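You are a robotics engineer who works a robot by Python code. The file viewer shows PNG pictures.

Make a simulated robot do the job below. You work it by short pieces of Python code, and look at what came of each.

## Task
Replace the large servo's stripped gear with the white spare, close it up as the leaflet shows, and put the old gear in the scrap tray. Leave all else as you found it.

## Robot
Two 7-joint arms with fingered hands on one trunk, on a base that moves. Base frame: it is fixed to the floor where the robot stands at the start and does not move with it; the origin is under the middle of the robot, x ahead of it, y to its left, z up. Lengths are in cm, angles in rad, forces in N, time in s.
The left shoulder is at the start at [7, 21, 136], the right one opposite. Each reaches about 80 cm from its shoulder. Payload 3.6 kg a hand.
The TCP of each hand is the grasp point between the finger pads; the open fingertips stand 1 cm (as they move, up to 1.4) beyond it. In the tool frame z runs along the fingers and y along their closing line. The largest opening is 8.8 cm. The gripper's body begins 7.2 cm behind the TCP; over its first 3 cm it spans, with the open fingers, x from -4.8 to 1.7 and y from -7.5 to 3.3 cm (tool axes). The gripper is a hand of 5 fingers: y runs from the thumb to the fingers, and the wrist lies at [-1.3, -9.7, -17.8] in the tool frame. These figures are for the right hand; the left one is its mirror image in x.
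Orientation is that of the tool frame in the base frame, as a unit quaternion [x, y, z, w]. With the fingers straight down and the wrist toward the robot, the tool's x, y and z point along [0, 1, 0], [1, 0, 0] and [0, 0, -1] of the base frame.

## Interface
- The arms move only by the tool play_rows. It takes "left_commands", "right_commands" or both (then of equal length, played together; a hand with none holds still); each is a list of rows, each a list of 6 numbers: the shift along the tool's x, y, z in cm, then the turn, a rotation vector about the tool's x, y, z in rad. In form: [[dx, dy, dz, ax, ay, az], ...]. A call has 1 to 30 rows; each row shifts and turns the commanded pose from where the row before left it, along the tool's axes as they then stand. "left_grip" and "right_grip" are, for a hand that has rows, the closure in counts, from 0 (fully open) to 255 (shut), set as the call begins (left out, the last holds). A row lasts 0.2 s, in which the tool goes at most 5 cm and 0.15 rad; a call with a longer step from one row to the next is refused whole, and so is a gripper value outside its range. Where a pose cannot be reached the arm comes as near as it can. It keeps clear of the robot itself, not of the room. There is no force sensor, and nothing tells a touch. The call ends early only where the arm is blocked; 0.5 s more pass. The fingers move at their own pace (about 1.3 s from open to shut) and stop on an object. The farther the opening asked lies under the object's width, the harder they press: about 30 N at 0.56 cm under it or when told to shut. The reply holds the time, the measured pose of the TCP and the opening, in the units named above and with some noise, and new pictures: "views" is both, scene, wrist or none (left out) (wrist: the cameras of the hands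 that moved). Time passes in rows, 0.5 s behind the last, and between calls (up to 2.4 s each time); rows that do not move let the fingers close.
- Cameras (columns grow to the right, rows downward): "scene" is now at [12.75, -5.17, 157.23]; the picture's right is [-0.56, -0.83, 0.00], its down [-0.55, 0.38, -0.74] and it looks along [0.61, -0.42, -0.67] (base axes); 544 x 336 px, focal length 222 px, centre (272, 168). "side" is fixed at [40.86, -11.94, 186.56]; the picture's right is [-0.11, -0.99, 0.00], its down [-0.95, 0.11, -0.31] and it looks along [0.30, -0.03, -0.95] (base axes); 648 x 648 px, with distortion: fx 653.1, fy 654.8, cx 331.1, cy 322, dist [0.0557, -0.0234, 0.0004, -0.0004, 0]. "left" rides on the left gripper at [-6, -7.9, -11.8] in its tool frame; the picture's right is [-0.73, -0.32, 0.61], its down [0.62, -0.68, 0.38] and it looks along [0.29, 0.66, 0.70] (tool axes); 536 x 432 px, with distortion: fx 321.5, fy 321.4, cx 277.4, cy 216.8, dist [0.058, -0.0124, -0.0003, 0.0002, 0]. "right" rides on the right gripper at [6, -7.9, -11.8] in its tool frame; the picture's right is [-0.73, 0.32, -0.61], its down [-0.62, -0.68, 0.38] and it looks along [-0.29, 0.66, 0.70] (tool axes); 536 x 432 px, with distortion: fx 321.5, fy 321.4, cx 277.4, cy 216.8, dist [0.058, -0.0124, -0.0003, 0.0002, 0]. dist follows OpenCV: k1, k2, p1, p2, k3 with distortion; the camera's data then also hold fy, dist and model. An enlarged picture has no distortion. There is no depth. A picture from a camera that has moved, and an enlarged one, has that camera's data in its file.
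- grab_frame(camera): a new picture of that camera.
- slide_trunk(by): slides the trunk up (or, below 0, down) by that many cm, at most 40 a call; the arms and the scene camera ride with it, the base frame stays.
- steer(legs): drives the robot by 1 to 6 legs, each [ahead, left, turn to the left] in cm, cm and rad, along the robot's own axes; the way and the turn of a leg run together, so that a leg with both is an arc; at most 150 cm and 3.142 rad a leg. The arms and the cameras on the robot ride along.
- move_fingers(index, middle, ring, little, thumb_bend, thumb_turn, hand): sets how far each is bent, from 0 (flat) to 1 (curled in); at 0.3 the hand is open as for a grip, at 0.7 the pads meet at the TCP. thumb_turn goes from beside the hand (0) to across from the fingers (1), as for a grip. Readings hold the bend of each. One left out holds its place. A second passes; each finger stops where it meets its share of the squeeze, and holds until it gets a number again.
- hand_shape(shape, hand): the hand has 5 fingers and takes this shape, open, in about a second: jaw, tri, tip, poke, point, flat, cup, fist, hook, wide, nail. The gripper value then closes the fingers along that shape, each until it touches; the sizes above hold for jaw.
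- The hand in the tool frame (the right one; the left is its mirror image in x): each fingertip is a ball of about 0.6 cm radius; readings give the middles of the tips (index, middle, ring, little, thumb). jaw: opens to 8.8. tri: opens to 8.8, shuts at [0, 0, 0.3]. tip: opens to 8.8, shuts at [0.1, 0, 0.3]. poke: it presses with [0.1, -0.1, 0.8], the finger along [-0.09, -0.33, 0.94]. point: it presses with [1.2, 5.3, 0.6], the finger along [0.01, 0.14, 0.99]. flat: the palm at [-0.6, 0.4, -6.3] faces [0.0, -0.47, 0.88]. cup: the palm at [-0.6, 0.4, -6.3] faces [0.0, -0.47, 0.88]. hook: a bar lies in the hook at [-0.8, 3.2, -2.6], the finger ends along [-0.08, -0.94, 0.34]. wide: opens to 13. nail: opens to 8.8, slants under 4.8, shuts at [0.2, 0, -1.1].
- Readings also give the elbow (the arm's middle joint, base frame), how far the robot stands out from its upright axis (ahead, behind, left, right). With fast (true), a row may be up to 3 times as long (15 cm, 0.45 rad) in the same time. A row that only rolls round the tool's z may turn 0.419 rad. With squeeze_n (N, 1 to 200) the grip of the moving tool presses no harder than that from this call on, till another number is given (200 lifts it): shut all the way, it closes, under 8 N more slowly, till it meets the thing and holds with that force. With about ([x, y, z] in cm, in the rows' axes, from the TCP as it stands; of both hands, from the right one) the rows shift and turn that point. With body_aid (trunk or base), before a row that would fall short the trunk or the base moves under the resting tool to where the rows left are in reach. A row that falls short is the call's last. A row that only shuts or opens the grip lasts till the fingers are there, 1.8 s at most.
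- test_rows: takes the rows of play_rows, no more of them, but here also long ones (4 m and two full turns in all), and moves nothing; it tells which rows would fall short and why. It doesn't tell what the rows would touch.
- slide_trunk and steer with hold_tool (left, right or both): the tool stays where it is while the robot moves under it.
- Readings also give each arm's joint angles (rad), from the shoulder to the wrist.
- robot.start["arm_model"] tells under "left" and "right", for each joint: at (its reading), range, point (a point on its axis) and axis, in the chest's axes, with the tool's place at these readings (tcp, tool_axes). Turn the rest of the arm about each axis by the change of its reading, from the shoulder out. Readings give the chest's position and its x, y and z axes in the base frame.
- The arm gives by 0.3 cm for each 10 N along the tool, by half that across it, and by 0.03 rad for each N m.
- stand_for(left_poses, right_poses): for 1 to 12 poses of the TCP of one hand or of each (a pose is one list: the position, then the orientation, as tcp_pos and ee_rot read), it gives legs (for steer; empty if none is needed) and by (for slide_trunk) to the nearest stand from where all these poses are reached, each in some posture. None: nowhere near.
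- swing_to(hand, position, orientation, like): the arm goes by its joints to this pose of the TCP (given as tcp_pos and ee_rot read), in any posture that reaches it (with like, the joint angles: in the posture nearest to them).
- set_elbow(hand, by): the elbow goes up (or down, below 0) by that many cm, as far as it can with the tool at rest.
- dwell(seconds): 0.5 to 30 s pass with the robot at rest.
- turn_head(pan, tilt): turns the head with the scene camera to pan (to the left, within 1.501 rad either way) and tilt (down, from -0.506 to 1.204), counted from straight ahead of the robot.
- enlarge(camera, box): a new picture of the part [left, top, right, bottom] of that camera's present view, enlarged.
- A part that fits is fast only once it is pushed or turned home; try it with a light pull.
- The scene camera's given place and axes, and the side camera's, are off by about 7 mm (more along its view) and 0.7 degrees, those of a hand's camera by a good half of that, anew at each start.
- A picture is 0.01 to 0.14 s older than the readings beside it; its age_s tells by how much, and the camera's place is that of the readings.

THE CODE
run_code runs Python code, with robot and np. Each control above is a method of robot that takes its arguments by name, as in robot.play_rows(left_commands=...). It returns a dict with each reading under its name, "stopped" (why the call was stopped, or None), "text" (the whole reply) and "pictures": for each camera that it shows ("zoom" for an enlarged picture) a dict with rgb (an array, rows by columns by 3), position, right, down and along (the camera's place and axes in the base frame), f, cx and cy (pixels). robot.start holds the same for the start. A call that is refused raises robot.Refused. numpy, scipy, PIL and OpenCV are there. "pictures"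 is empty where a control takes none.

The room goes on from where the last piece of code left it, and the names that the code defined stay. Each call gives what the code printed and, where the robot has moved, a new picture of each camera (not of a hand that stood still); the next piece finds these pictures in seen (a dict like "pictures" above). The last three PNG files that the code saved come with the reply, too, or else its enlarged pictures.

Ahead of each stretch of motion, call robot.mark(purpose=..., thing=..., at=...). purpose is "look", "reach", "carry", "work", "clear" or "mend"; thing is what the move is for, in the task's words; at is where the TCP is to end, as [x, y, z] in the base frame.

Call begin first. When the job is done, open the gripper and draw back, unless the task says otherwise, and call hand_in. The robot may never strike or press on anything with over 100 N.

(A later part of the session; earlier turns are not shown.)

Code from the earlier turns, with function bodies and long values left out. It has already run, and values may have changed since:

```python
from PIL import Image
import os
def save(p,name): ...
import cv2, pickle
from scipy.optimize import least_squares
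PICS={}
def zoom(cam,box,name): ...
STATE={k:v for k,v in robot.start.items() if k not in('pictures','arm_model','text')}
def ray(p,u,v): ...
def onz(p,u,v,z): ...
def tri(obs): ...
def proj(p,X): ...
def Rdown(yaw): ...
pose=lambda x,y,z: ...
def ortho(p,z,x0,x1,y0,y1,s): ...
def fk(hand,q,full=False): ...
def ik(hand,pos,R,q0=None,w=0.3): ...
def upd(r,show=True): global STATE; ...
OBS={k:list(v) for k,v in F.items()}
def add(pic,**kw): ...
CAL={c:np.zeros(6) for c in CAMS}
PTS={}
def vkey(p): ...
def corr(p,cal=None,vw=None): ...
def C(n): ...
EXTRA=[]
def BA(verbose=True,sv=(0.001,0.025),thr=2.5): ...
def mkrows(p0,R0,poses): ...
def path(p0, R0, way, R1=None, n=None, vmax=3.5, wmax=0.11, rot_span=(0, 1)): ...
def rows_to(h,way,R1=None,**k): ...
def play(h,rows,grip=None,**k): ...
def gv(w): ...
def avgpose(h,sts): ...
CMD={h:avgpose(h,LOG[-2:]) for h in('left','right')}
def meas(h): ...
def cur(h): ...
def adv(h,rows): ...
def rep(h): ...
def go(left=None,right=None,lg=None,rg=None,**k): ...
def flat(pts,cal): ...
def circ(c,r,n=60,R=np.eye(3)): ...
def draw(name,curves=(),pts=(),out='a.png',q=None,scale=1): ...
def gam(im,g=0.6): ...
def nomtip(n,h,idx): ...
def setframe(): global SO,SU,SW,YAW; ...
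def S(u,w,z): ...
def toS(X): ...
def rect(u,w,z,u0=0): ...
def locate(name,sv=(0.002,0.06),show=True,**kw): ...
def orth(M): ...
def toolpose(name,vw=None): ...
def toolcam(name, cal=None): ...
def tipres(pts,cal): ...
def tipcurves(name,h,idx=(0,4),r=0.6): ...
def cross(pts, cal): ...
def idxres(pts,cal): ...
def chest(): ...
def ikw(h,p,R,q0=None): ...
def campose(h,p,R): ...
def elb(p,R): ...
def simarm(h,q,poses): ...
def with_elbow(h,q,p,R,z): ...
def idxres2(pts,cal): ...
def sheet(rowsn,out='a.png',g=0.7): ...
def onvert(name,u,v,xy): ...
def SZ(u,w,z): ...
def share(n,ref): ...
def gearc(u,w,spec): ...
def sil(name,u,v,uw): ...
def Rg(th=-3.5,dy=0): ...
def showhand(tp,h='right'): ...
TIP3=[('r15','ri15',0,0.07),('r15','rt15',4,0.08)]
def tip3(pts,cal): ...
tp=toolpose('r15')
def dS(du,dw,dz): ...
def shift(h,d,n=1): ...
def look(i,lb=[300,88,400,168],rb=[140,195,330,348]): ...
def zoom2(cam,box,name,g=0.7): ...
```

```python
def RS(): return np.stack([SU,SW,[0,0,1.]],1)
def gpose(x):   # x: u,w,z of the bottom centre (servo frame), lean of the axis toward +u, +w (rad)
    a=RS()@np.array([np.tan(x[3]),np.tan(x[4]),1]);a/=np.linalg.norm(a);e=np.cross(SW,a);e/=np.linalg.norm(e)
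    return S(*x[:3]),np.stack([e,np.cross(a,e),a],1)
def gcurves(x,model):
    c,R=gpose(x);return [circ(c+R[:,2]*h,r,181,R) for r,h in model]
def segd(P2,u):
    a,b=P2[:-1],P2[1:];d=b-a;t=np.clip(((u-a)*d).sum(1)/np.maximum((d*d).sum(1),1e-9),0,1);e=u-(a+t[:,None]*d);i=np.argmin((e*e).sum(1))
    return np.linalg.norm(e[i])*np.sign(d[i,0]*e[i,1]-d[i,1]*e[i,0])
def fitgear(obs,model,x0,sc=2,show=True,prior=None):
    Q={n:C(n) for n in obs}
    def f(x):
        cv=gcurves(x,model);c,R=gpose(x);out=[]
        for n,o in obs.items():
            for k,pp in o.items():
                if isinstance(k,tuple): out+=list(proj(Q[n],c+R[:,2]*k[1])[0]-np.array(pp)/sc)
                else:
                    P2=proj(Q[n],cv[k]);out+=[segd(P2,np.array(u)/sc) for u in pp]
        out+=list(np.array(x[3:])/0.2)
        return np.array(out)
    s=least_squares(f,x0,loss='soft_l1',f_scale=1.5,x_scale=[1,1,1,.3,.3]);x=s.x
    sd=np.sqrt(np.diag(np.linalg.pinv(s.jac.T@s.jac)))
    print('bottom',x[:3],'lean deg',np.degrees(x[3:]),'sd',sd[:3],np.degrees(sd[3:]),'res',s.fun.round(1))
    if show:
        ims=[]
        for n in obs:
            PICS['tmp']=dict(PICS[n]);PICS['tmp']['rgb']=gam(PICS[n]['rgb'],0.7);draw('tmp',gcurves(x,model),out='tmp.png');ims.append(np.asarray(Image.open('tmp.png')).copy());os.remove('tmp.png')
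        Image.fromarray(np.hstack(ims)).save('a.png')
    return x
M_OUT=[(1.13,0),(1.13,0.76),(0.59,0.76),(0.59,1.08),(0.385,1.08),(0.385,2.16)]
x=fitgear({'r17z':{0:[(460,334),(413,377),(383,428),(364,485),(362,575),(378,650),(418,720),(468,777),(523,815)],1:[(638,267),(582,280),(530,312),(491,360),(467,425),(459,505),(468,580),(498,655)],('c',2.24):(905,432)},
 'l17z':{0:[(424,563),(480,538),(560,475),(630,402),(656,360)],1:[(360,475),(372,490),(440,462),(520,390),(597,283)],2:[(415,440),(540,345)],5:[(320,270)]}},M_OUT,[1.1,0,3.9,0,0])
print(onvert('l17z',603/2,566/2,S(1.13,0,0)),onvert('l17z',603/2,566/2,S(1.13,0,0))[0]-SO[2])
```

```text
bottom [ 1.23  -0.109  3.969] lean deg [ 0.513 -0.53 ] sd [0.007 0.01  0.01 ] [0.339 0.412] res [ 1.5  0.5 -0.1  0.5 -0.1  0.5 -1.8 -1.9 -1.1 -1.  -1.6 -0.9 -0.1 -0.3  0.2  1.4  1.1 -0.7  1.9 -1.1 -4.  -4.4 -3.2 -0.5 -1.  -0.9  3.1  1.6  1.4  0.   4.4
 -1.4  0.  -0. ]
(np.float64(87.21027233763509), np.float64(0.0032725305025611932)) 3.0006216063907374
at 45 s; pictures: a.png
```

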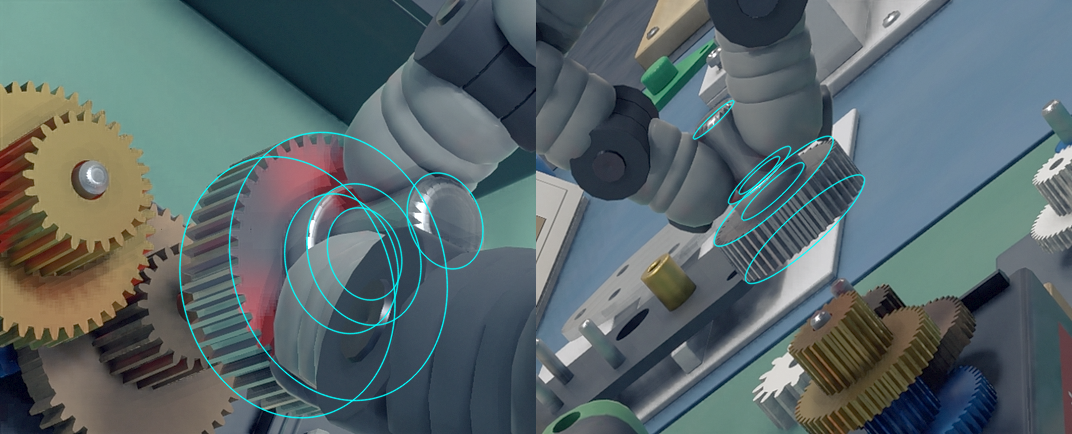

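```python
ZT=80.10
CMD['right']=toolpose('r17');p0,R0=CMD['right']
tg=SZ(9.2,-3.7,ZT+1.97)
way=[p0+dS(1.5,-0.5,0.6),S(8.3,-3.3,5.6),tg+[0,0,2.5],tg]
r=go(right=rows_to('right',way,n=12))
zoom('right',[140,195,330,348],'r18');zoom('left',[385,95,485,175],'l18');share('l18','l8');sheet([('r18','l18')])
```

```text
right t 47.6 tcp [ 63.08 -17.43  81.98] yaw 9.02 meas-cmd [ 0.083  0.186 -0.09 ] [ 0.014 -0.111  0.098] w 0.04
   q [-0.293, 0.435, -0.433, 1.812, -0.206, -0.77, 0.723] tips [[0.06, 0.55, 0.48], [-0.7, -0.19, -4.66], [-2.05, -0.54, -5.19], [-3.18, -0.49, -5.58], [0.02, -1.03, 0.19]] bend [0.65, 0.98, 1.0, 1.0, 0.67, 1.0]
["right joints allow a turn about the tool's z of: [0.873, -1.047]"]
at 48 s; pictures: scene, right, side, a.png
```

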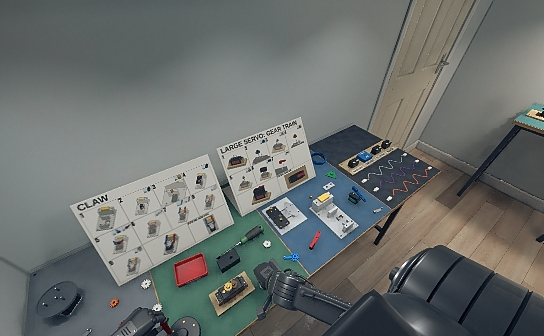

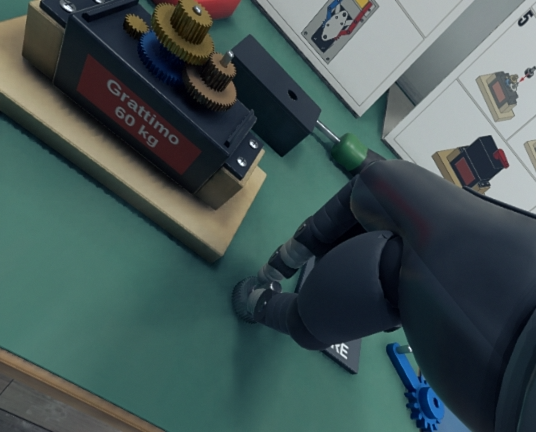

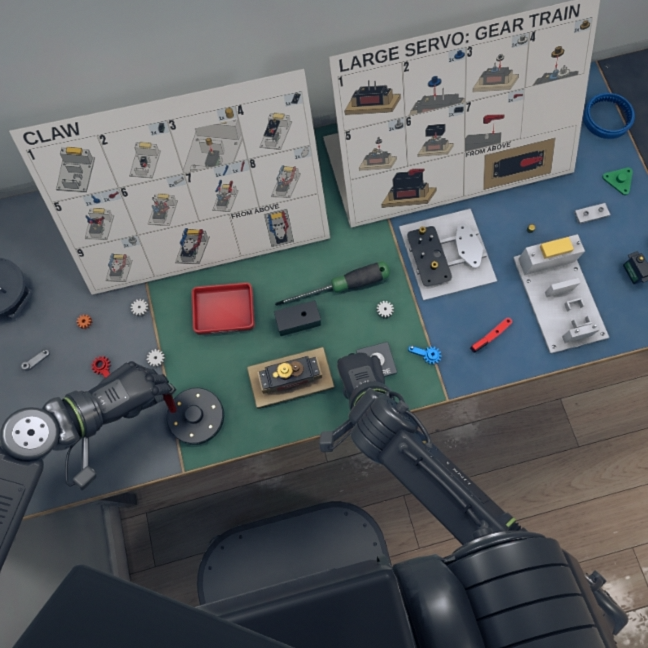

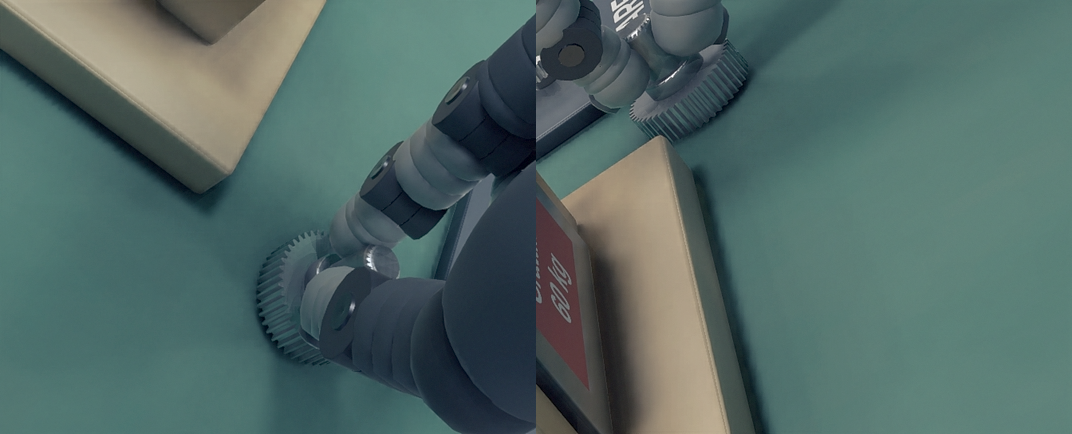

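```python
zoom('left',[235,205,400,338],'l18h');zoom2('right',[150,0,290,190],'r18s')
Image.fromarray(np.hstack([gam(PICS[n]['rgb'],0.7) for n in('l6_tips','l18h')])).save('l18h.png')
print(STATE['left_grip_width'],STATE['left_fingertips'])
```

```text
0.64 [[-0.04, 0.68, 0.35], [0.78, -0.22, -4.98], [2.07, -0.24, -5.51], [3.07, -0.44, -6.05], [0.05, -1.34, 0.22]]
at 48 s; pictures: r18s.png, l18h.png
```

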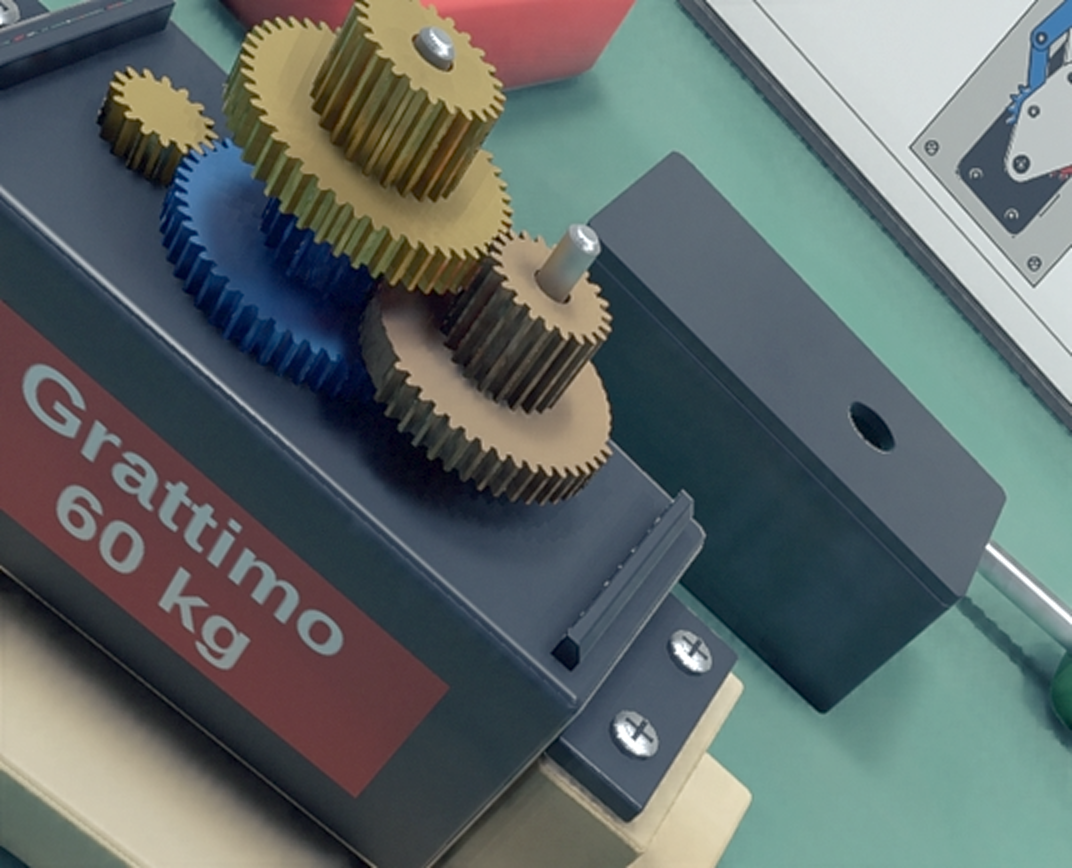

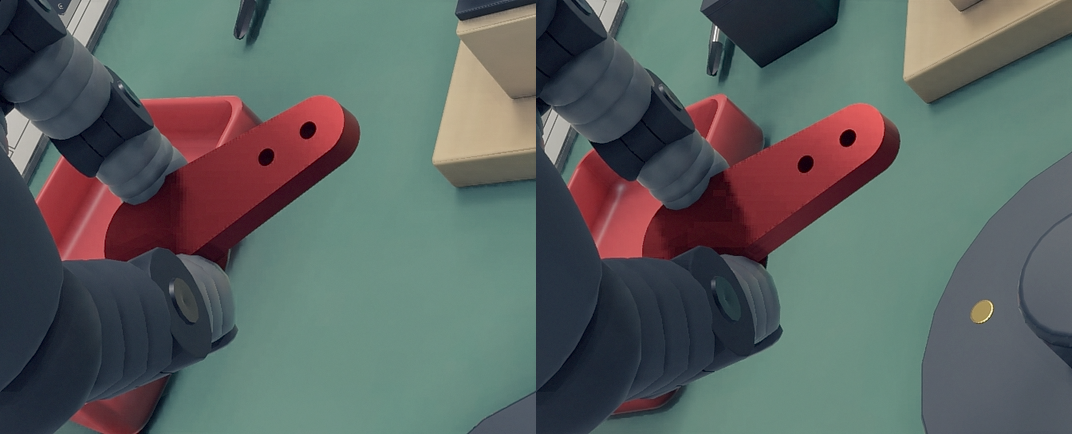

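```python
add('r18s',pin2=(292.5,118.5),pin1=(218.5,22),mot=(81,54),scr_RB=(346,324.5),scr_RF=(318.5,366),cvhole=(436,213.5));add('l17z',pin2=(301.5,283),pin1=(284,319))
add('r18',base_RF=(231,171));add('r14',cvhole=(418,108.5))
BA(sv=(0.002,0.08),thr=2.5,verbose=False);setframe()
for k in('pin1','pin2','shaft2','mot','spare_hole','cvhole'): print(k,toS(PTS[k]),PTS[k])
tp=toolpose('r18s');showhand(tp);print(tp[0]-CMD['right'][0]);OUT_PARK=tp;CMD['right']=tp
robot.mark(purpose='clear',thing='grey output gear',at=list(tp[0]+[0,0,3]))
r=go(right=[[0]*6],rg=gv(2.6))
zoom('right',[140,195,330,348],'r19')
PC=np.array([0,-0.2,0.35])
tg=S(toS(PTS['pin1'])[0],0,3.02)-Rg()@PC
robot.mark(purpose='reach',thing='brass gear',at=list(tg))
p0,R0=CMD['right']
r=go(right=rows_to('right',[p0+[0,0,3],S(7,-2.6,5.8),tg+[0,0,2.6],tg],Rg(),n=13),rg=gv(2.9))
look(20);sheet([('r19','r20','l20')])
```

```text
frame [65.239 -7.957 84.217] 8.800368487872111
pin1 [-0.596 -0.     3.258] [65.147 -7.368 87.475]
pin2 [ 1.114 -0.01   2.99 ] [65.4   -9.06  87.207]
shaft2 [ 1.085 -0.003  4.629] [65.402 -9.03  88.846]
mot [-2.215 -0.015  1.029] [64.885 -5.771 85.246]
spare_hole [14.515 -0.996 -1.887] [ 66.475 -22.454  82.33 ]
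cvhole [ 4.729  9.291 -1.062] [ 75.144 -11.21   83.155]
tcp [ 9.062 -3.802 -2.099] rot [-3.189 -0.26  -0.035] tips [array([ 9.004, -3.227, -2.548]), array([ 9.044, -4.82 , -2.346])] PC [ 9.064 -3.906 -2.405]
[-0.13   0.121  0.048]
right t 49.3 tcp [ 63.08 -17.45  81.96] yaw 9.02 meas-cmd [ 0.212  0.045 -0.158] [-0.061 -0.129  0.172] w 2.69
   q [-0.293, 0.435, -0.433, 1.81, -0.206, -0.77, 0.723] tips [[0.14, 1.84, 0.39], [-0.72, -0.31, -3.99], [-2.08, -0.66, -4.69], [-2.99, -0.75, -5.13], [-0.04, -2.0, 0.24]] bend [0.57, 0.93, 0.95, 0.96, 0.57, 1.0]
["right joints allow a turn about the tool's z of: [0.873, -1.047]"]
right t 52.3 tcp [65.46 -7.33 87.38] yaw 9.01 meas-cmd [ 0.136  0.011 -0.218] [-0.106 -0.085  0.205] w 2.7
   q [-0.129, 0.236, -0.56, 1.864, -0.3, -1.051, 0.691] tips [[-0.02, 2.07, 0.32], [-0.72, -0.31, -3.99], [-2.08, -0.66, -4.69], [-2.99, -0.75, -5.13], [-0.02, -2.09, 0.14]] bend [0.56, 0.93, 0.95, 0.96, 0.57, 1.0]
["right joints allow a turn about the tool's z of: [0.698, -4.538]"]
at 52 s; pictures: scene, right, side, a.png
```

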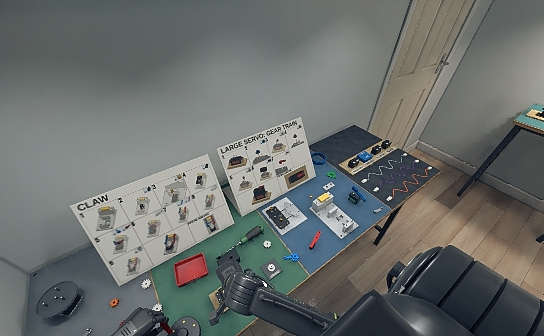

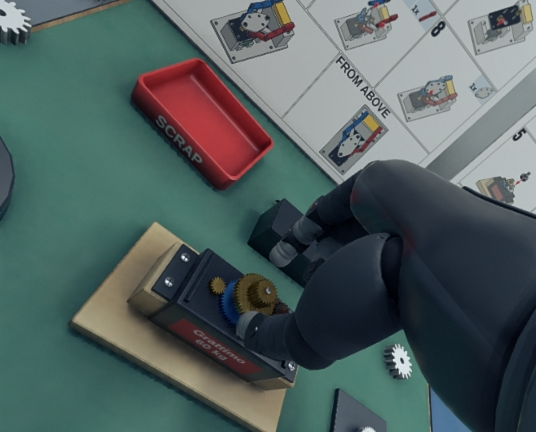

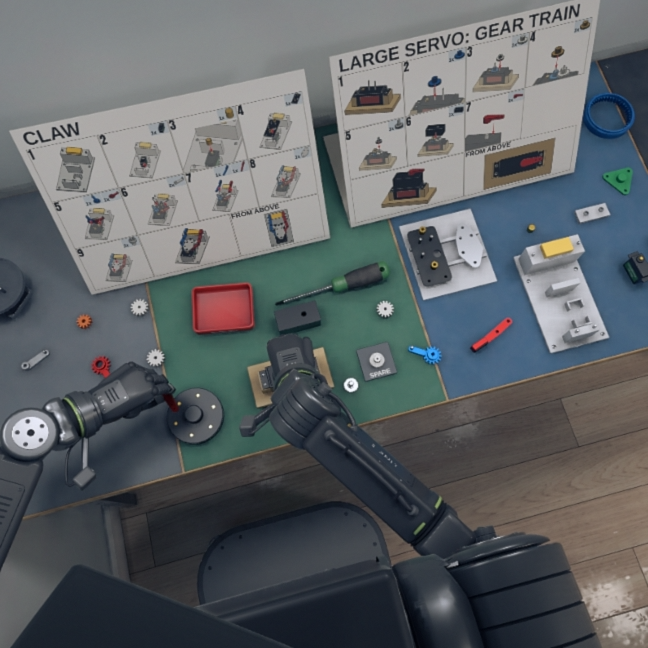

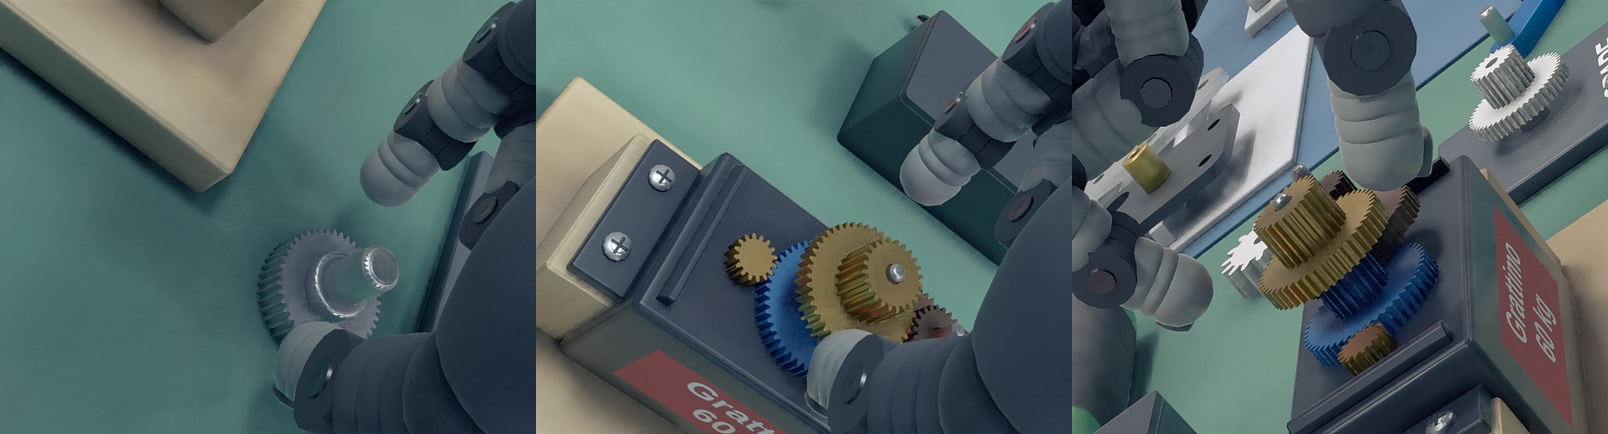

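```python
tp=locate('r20',scr_LB=(127,177),scr_LF=(83,245),pin1=(362,271.5),mot=(215,259));showhand(tp)
X,e=tri([(C('r20'),397,172),(C('l20'),105,292)]);print('index',toS(X),e)
X,e=tri([(C('r20'),314,368),(C('l20'),307,149)]);print('thumb',toS(X),e)
```

```text
loc r20 [ 0.002 -0.065  0.016] [0.019 0.    0.065] res [-1.2  0.9 -0.3 -0.4 -0.2  0.9  4.7 -2.4]
tcp [-0.568  0.331  3.279] rot [-3.566 -0.06  -0.043] tips [array([-0.549,  2.417,  3.089]), array([-0.546, -1.746,  3.01 ])] PC [-0.567  0.153  2.917]
index [-0.537  2.426  3.057] [0.013, 0.013]
thumb [-0.631 -1.737  2.957] [0.015, 0.015]
at 52 s; pictures: none, as the robot has not moved
```

```python
OBS['mot']=[o for o in OBS['mot'] if o[0]!='r20'];CMD['right']=locate('r20')
r=go(right=shift('right',dS(-0.02,-0.18,0))+[[0]*6]*3,rg=255,squeeze_n=8)
look(21)
robot.mark(purpose='carry',thing='brass gear',at=list(SZ(9.2,2.2,81.5)))
r=go(right=shift('right',[0,0,2.2],6))
look(22,lb=[290,78,390,158])
sheet([('r21','l21'),('r22','l22')])
```

```text
loc r20 [ 0.011 -0.051 -0.003] [0.012 0.002 0.059] res [-0.6  0.4  0.3 -0.9  0.4  0.3]
right t 53.6 tcp [65.39 -7.38 87.51] yaw 8.93 meas-cmd [ 0.103 -0.027  0.024] [-0.063 -0.022  0.095] w 0.57
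   q [-0.133, 0.237, -0.56, 1.868, -0.304, -1.049, 0.693] tips [[0.09, 0.75, 0.35], [-0.72, -0.27, -4.15], [-2.13, -0.64, -4.9], [-2.97, -0.67, -5.31], [0.0, -1.22, 0.21]] bend [0.67, 0.95, 0.97, 0.97, 0.64, 1.0]
["right joints allow a turn about the tool's z of: [0.698, -4.538]"]
right t 55.3 tcp [65.35 -7.35 89.78] yaw 8.93 meas-cmd [0.063 0.003 0.094] [-0.063 -0.022  0.095] w 0.52
   q [-0.131, 0.241, -0.555, 1.946, -0.284, -1.124, 0.663] tips [[0.09, 0.75, 0.35], [-0.69, -0.26, -4.93], [-2.06, -0.5, -5.56], [-3.12, -0.55, -5.85], [0.0, -1.22, 0.21]] bend [0.67, 1.0, 1.0, 1.0, 0.65, 1.0]
["right joints allow a turn about the tool's z of: [0.698, -4.538]"]
at 55 s; pictures: scene, right, side, a.png
```

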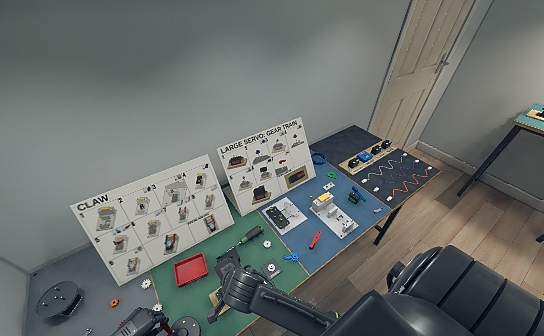

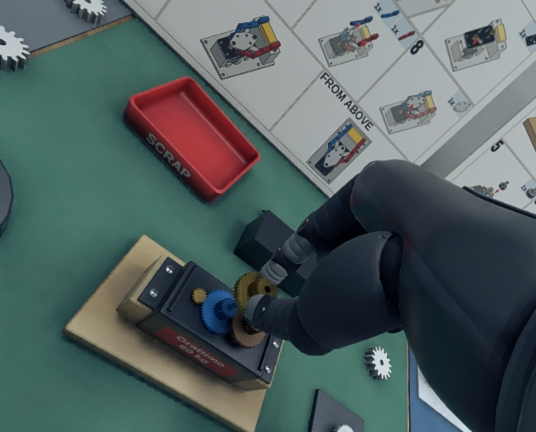

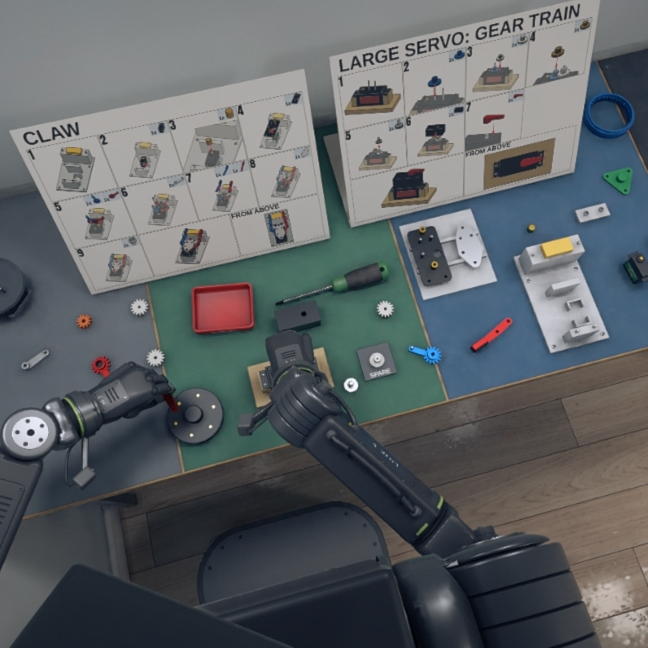

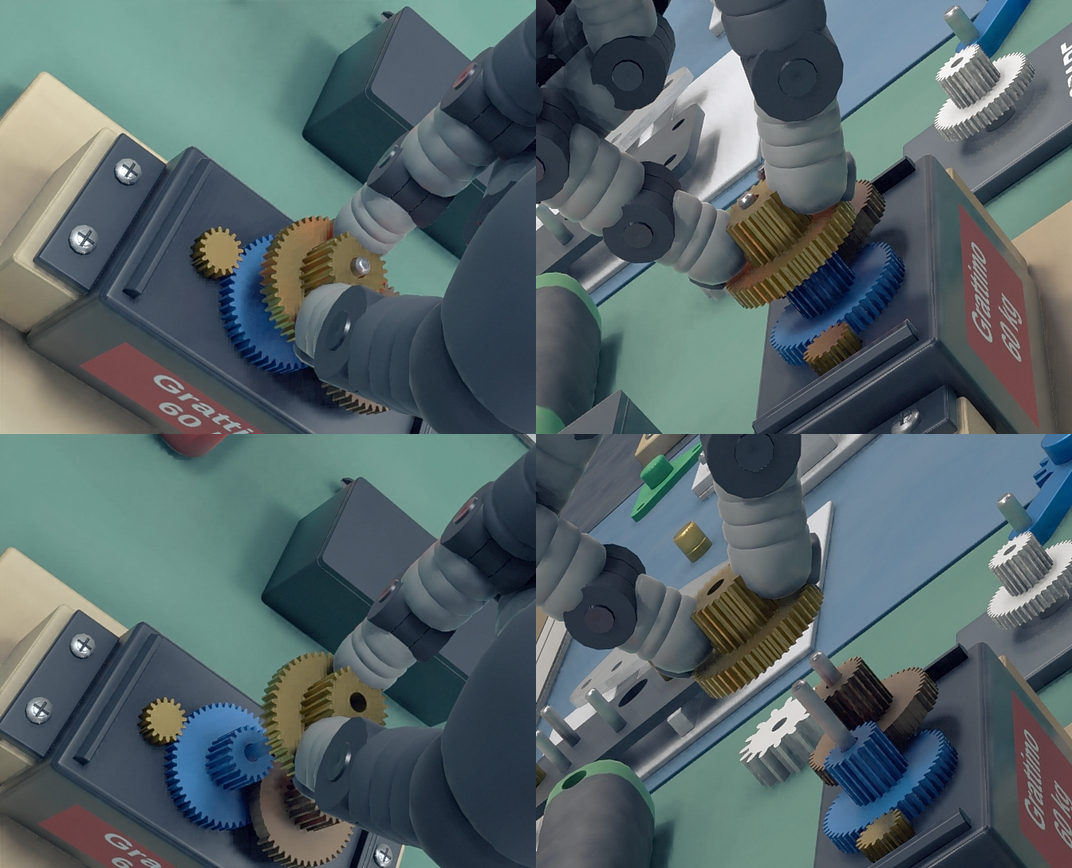

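```python
BR_POSE=locate('r21',scr_LB=(128,171),scr_LF=(84,239.5),pin1=(362,265));showhand(BR_POSE)
tp=locate('r22',scr_LB=(83,211),scr_LF=(39,275),scr_RB=(384,422),mot=(164,285));showhand(tp);CMD['right']=tp
p0,R0=CMD['right']
tg=SZ(9.3,2.3,ZT+1.42)
way=[p0+dS(2.0,0.4,0.3),S(8.5,2.0,5.0),tg+[0,0,2.5],tg]
r=go(right=rows_to('right',way,n=13))
zoom('right',[140,195,330,348],'r23');zoom2('right',[60,40,260,250],'r23s')
```

```text
loc r21 [ 0.064 -0.046  0.013] [0.01  0.053 0.052] res [-0.7 -0.3  0.1 -0.5  0.5  0.4]
tcp [-0.519  0.229  3.251] rot [-3.575  0.004 -0.11 ] tips [array([-0.611,  1.   ,  2.948]), array([-0.517, -0.975,  2.965])] PC [-0.519  0.052  2.889]
loc r22 [-0.064  0.011  0.035] [ 0.007 -0.097 -0.018] res [-0.6 -0.9 -0.   1.  -0.5 -0.1  1.6  0.2]
tcp [-0.616  0.202  5.577] rot [-3.532 -0.221 -0.032] tips [array([-0.705,  0.972,  5.274]), array([-0.614, -1.003,  5.293])] PC [-0.614  0.024  5.216]
right t 58.5 tcp [ 68.96 -16.82  81.51] yaw 8.93 meas-cmd [ 0.025 -0.024 -0.01 ] [ 0.11  -0.017  0.093] w 0.52
   q [-0.113, 0.389, -0.436, 1.641, -0.105, -0.752, 0.639] tips [[0.09, 0.75, 0.35], [-0.69, -0.26, -4.93], [-2.11, -0.43, -5.53], [-3.12, -0.55, -5.85], [0.09, -1.2, 0.28]] bend [0.67, 1.0, 1.0, 1.0, 0.64, 1.0]
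["right joints allow a turn about the tool's z of: [1.047, -0.873]"]
at 59 s; pictures: scene, right, side, r23.png, r23s.png
```

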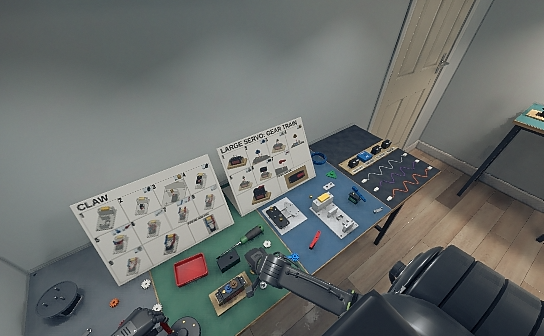

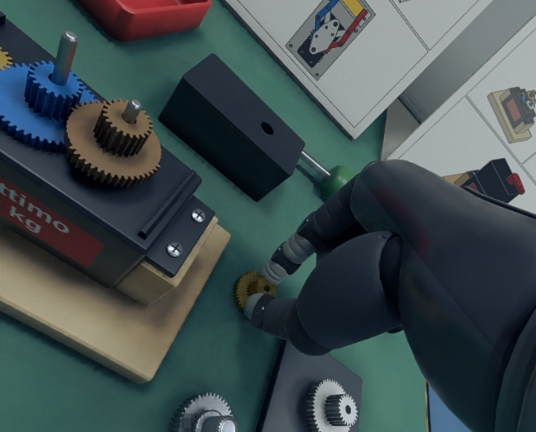

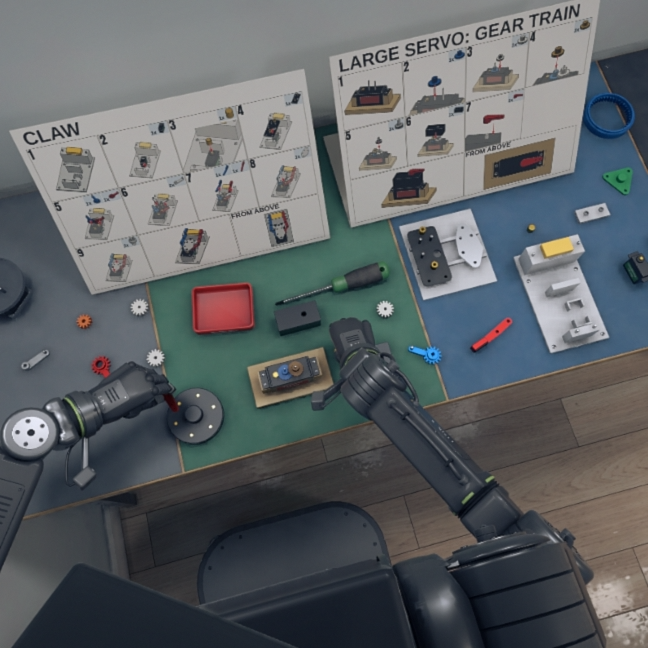

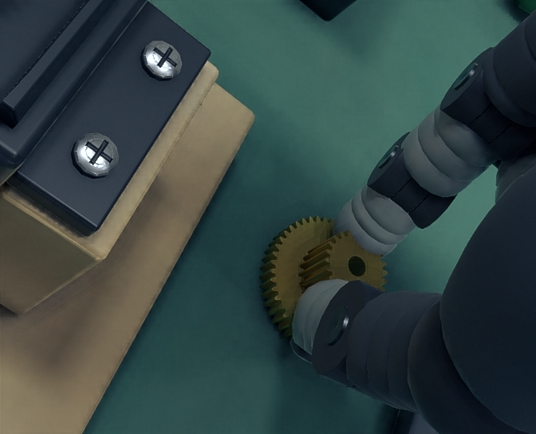

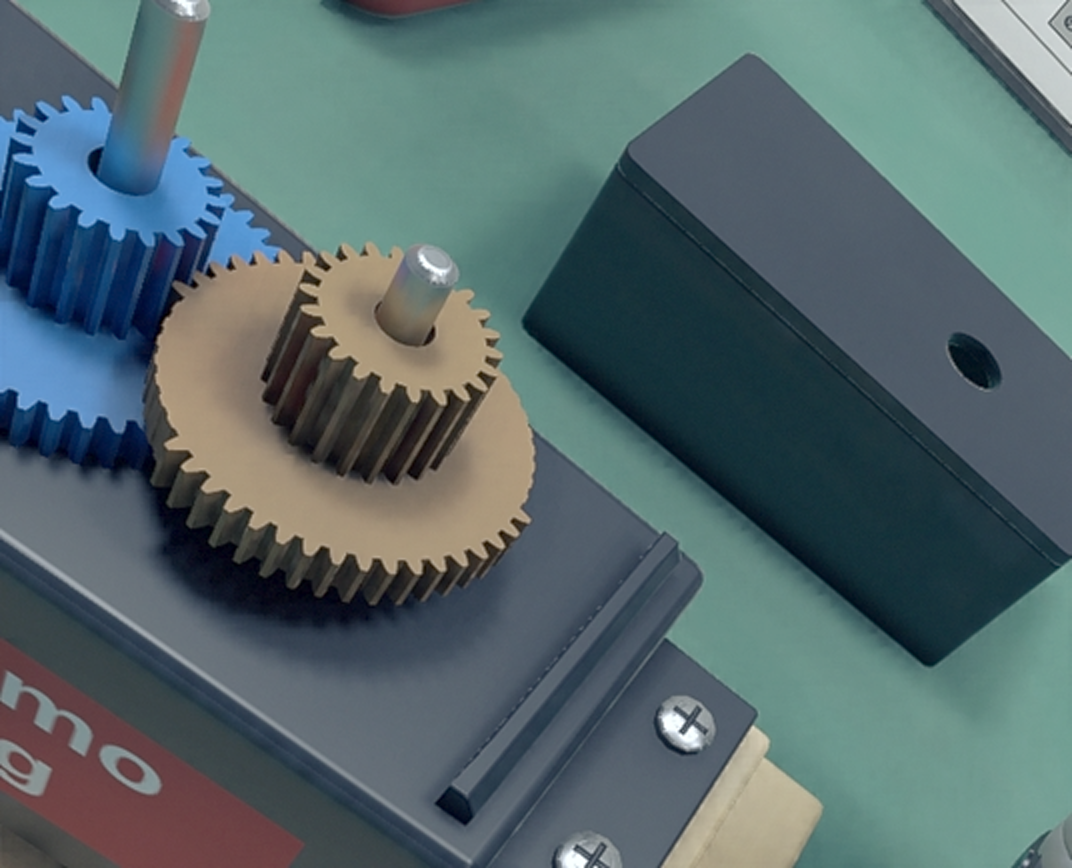

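```python
zoom('right',[0,20,170,157],'r23a');zoom('right',[160,340,380,432],'r23b');zoom2('left',[305,92,394,164],'l23')
```

```text
at 59 s; pictures: r23a.png, r23b.png, l23.png
```

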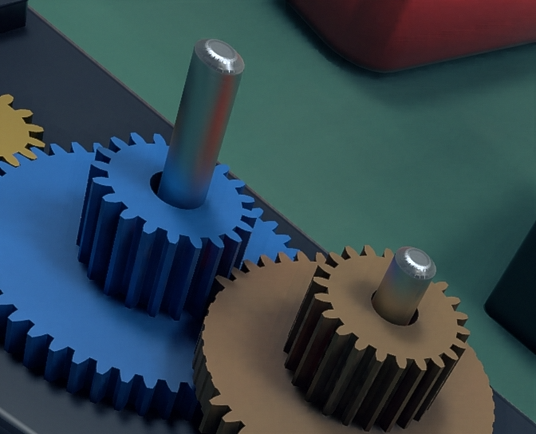

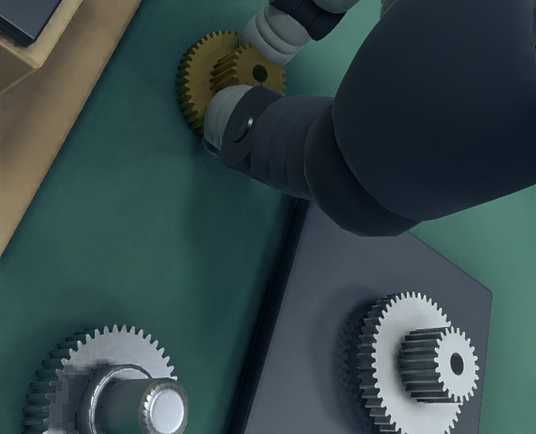

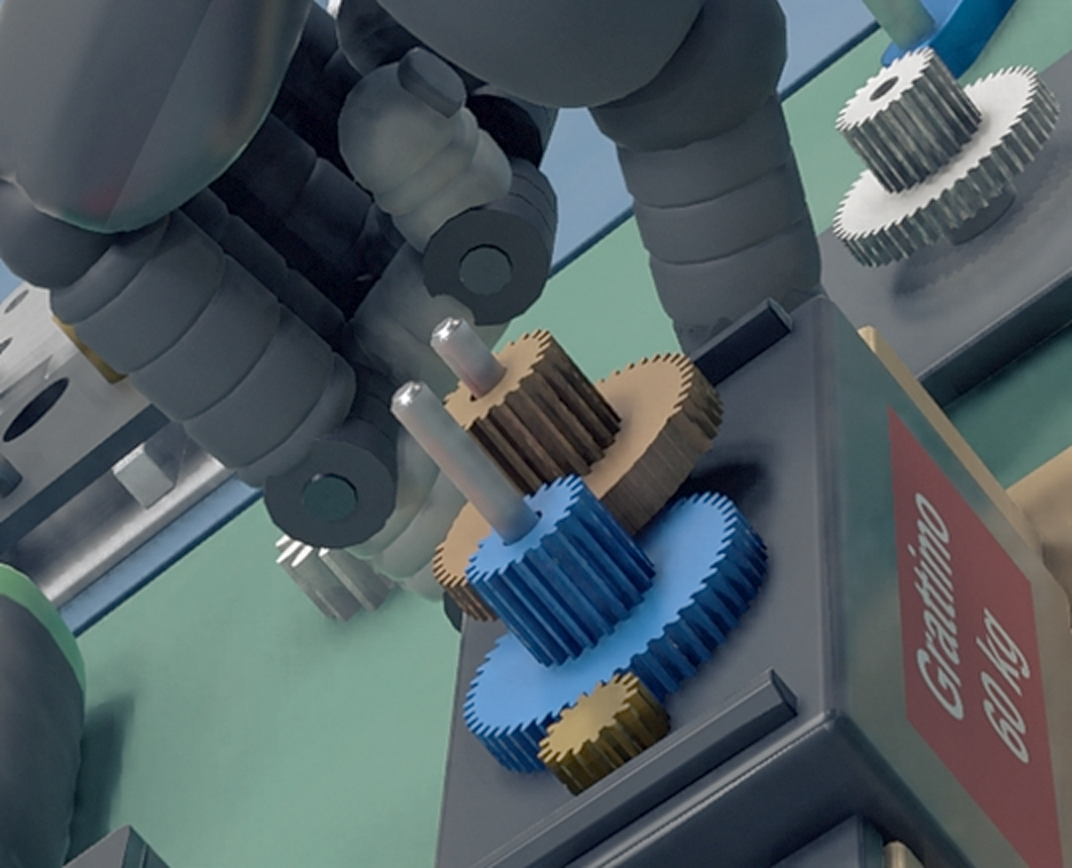

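```python
add('r23a',pin1=(219,52.5),pin2=(416.5,260.5));add('r23',scr_RB=(162,59),scr_RF=(98,154),base_RB=(255,117));add('r23b',spare_hole=(457,363.5),pad_BR=(492,290));add('r23s',cvhole=(487,180.5))
add('l23',pin1=(203,197),pin2=(222.5,164),spare_hole=(442.5,45))
BA(sv=(0.002,0.08),thr=2.5);setframe()
for k in('pin1','pin2','shaft2','mot','spare_hole','cvhole'): print(k,toS(PTS[k]),PTS[k])
P1,P2=toS(PTS['pin1']),toS(PTS['pin2'])
print('old',[sil('l23',u/2,v/2,P2) for u,v in[(445,405),(545,331),(620,435),(683,354),(722,418),(434,568),(468,615)]])
sp=toS(PTS['spare_hole']);print('spare',[sil('l23',u/2,v/2,sp) for u,v in[(837,125),(930,49),(890,190),(981,115),(836,222),(1033,68),(866,265),(1059,110),(950,240),(1015,197)]])
tp=toolpose('r23');showhand(tp);BR_PARK=tp;CMD['right']=tp
robot.mark(purpose='clear',thing='brass gear',at=list(tp[0]+[0,0,3]))
r=go(right=[[0]*6],rg=gv(2.9))
zoom('right',[140,195,330,348],'r24')
tg=S(P2[0],0,2.22)-Rg()@PC
robot.mark(purpose='reach',thing='stripped gear',at=list(tg))
p0,R0=CMD['right']
r=go(right=rows_to('right',[p0+[0,0,3],S(7.5,1.8,4.5),tg+[0,0,2.6],tg],Rg(),n=12))
look(25);sheet([('r24','r25','l25')])
```

```text
rms 0.6296016097793792
side [-0.317  0.08  -0.068] [-0.138 -0.035  0.276] +- [0.139 0.126 0.094] [0.234 0.254 0.163]
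scene [-0.251  0.318  0.245] [ 0.458 -0.137 -0.346] +- [0.187 0.168 0.15 ] [0.246 0.252 0.187]
left [ 0.113 -0.328  0.453] [ 0.065  0.295 -0.167] +- [0.118 0.105 0.098] [0.041 0.044 0.064]
right [-0.303 -0.483  0.164] [ 0.169 -0.498 -0.403] +- [0.11  0.113 0.09 ] [0.044 0.042 0.055]
  out l2_servo base_RF [-2.256 -2.231]
  out r18 base_RF [-1.345  2.346]
  out r0_hand jc [1.331 2.26 ]
frame [65.24  -7.956 84.206] 8.775220809411213
pin1 [-0.605  0.     3.268] [65.148 -7.358 87.473]
pin2 [ 1.108 -0.007  2.988] [65.402 -9.052 87.193]
shaft2 [ 1.08  -0.002  4.628] [65.403 -9.024 88.833]
mot [-2.222 -0.017  1.029] [64.884 -5.763 85.235]
spare_hole [14.518 -0.989 -1.899] [ 66.478 -22.455  82.307]
cvhole [ 4.713  9.281 -1.045] [ 75.131 -11.198  83.16 ]
old [(2.54, 0.38), (2.45, 0.53), (1.41, 0.46), (1.58, 1.19), (0.97, 1.11), (1.61, 1.24), (1.13, 1.28)]
spare [(-1.85, 0.56), (-1.87, 0.59), (-2.79, 0.54), (-2.79, 0.59), (-2.68, 1.15), (-2.74, 1.25), (-3.27, 1.18), (-3.29, 1.21), (-3.66, 0.38), (-3.75, 0.37)]
tcp [ 9.327  2.302 -2.761] rot [-3.547 -0.108 -0.051] tips [array([ 9.237,  3.072, -3.064]), array([ 9.238,  1.122, -3.114])] PC [ 9.328  2.124 -3.122]
right t 60.4 tcp [ 68.95 -16.81  81.37] yaw 8.93 meas-cmd [ 0.012  0.013 -0.075] [-0.004 -0.019  0.096] w 2.92
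   q [-0.115, 0.391, -0.436, 1.644, -0.105, -0.754, 0.639] tips [[0.01, 2.01, 0.43], [-0.76, -0.46, -3.88], [-2.08, -0.5, -4.71], [-3.15, -0.77, -5.37], [0.03, -2.14, 0.18]] bend [0.56, 0.93, 0.96, 0.97, 0.56, 1.0]
["right joints allow a turn about the tool's z of: [1.047, -0.873]"]
right t 63.2 tcp [65.5  -8.86 86.73] yaw 8.93 meas-cmd [-0.085  0.164 -0.057] [-0.104 -0.083  0.143] w 2.92
   q [-0.15, 0.271, -0.536, 1.864, -0.276, -1.014, 0.688] tips [[0.01, 2.01, 0.43], [-0.72, -0.31, -3.88], [-2.07, -0.62, -4.56], [-3.06, -0.72, -5.2], [0.03, -2.14, 0.18]] bend [0.56, 0.93, 0.95, 0.97, 0.56, 1.0]
["right joints allow a turn about the tool's z of: [0.698, -4.538]"]
at 63 s; pictures: scene, right, side, a.png
```

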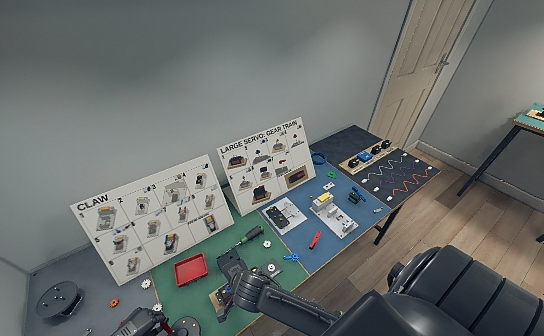

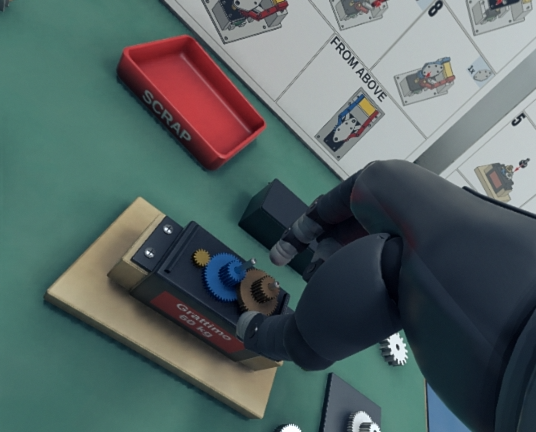

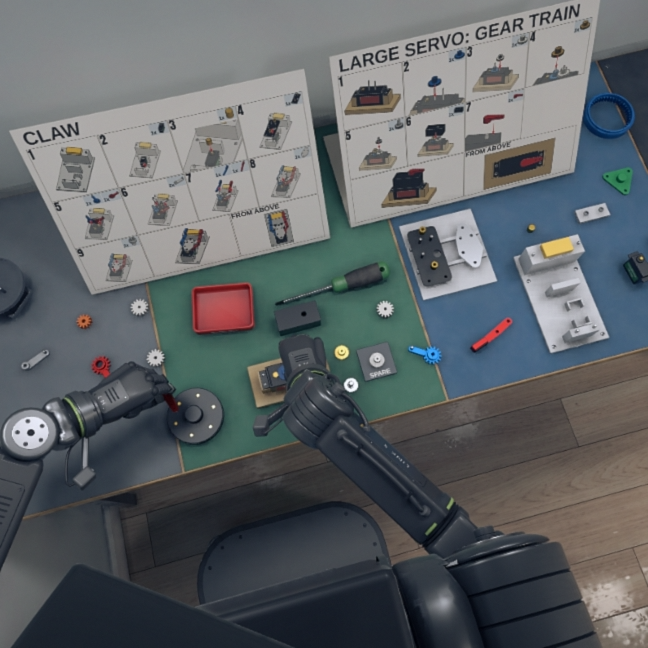

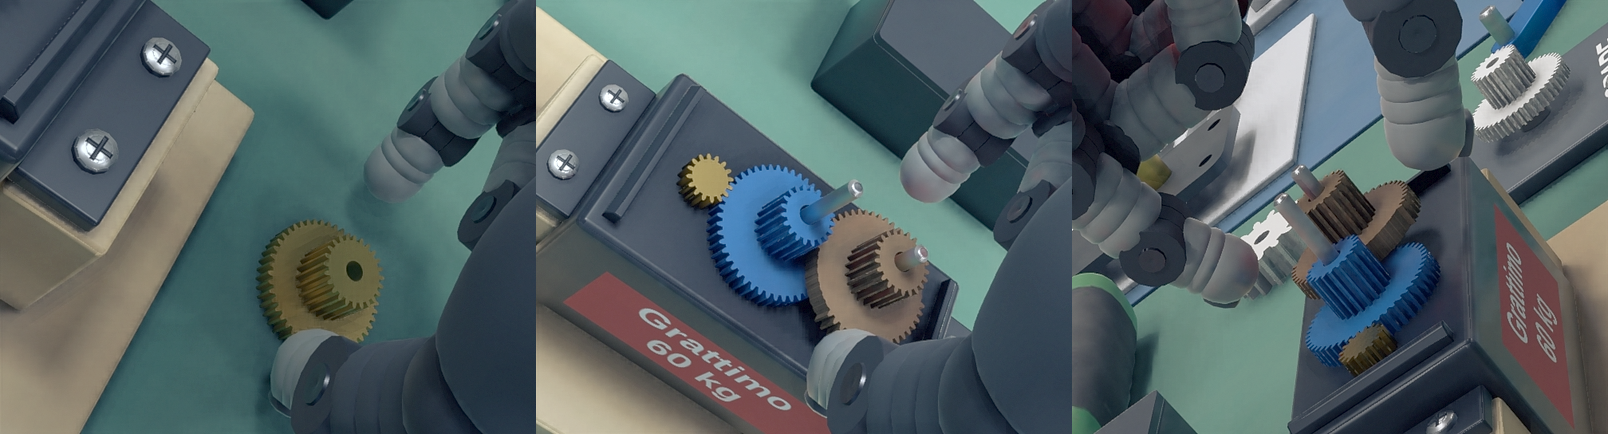

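```python
tp=locate('r25',scr_LB=(80,97),scr_LF=(29.5,163.5),pin1=(321.5,187),pin2=(387,251));showhand(tp);CMD['right']=tp
X,e=tri([(C('r25'),396,171),(C('l25'),150,270)]);print('index',toS(X),e)
X,e=tri([(C('r25'),313,368),(C('l25'),351,129)]);print('thumb',toS(X),e)
d=np.array([P2[0],0,2.24])-toS(tp[0]+tp[1]@PC);print(d)
if np.abs(d).max()<0.3:
    r=go(right=shift('right',dS(*d))+[[0]*6]*3,rg=255,squeeze_n=8)
    look(26)
    robot.mark(purpose='carry',thing='stripped gear',at=[78.5,0.8,82.0])
    r=go(right=shift('right',[0,0,2.7],7))
    look(27,lb=[290,72,390,152])
    sheet([('r26','l26'),('r27','l27')])
```

```text
loc r25 [ 0.121  0.027 -0.011] [-0.043  0.118 -0.042] res [ 0.4 -0.5 -0.1 -0.4 -1.1 -0.2  0.3  1.1]
tcp [ 1.036 -0.021  2.588] rot [-3.54   0.043 -0.034] tips [array([1.025, 2.011, 2.283]), array([ 1.007, -2.146,  2.277])] PC [ 1.036 -0.2    2.227]
index [1.061 2.143 2.347] [0.048, 0.048]
thumb [ 0.968 -2.078  2.255] [0.025, 0.025]
[0.072 0.2   0.013]
right t 64.5 tcp [65.85 -8.9  86.65] yaw 8.85 meas-cmd [ 0.265  0.124 -0.157] [-0.149 -0.052  0.033] w 0.53
   q [-0.143, 0.271, -0.534, 1.857, -0.271, -1.011, 0.686] tips [[0.14, 0.62, 0.37], [-0.72, -0.31, -4.16], [-2.09, -0.63, -4.77], [-2.97, -0.66, -5.31], [-0.05, -1.29, 0.32]] bend [0.69, 0.94, 0.96, 0.97, 0.65, 1.0]
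["right joints allow a turn about the tool's z of: [0.698, -4.538]"]
right t 66.3 tcp [65.7  -9.06 89.27] yaw 8.85 meas-cmd [ 0.115 -0.036 -0.237] [-0.149 -0.052  0.033] w 0.36
   q [-0.141, 0.279, -0.525, 1.953, -0.243, -1.1, 0.653] tips [[0.14, 0.62, 0.37], [-0.7, -0.21, -4.88], [-2.16, -0.46, -5.44], [-3.1, -0.53, -6.02], [-0.05, -1.29, 0.32]] bend [0.68, 1.0, 1.0, 1.0, 0.65, 1.0]
["right joints allow a turn about the tool's z of: [0.698, -4.538]"]
at 66 s; pictures: scene, right, side, a.png
```

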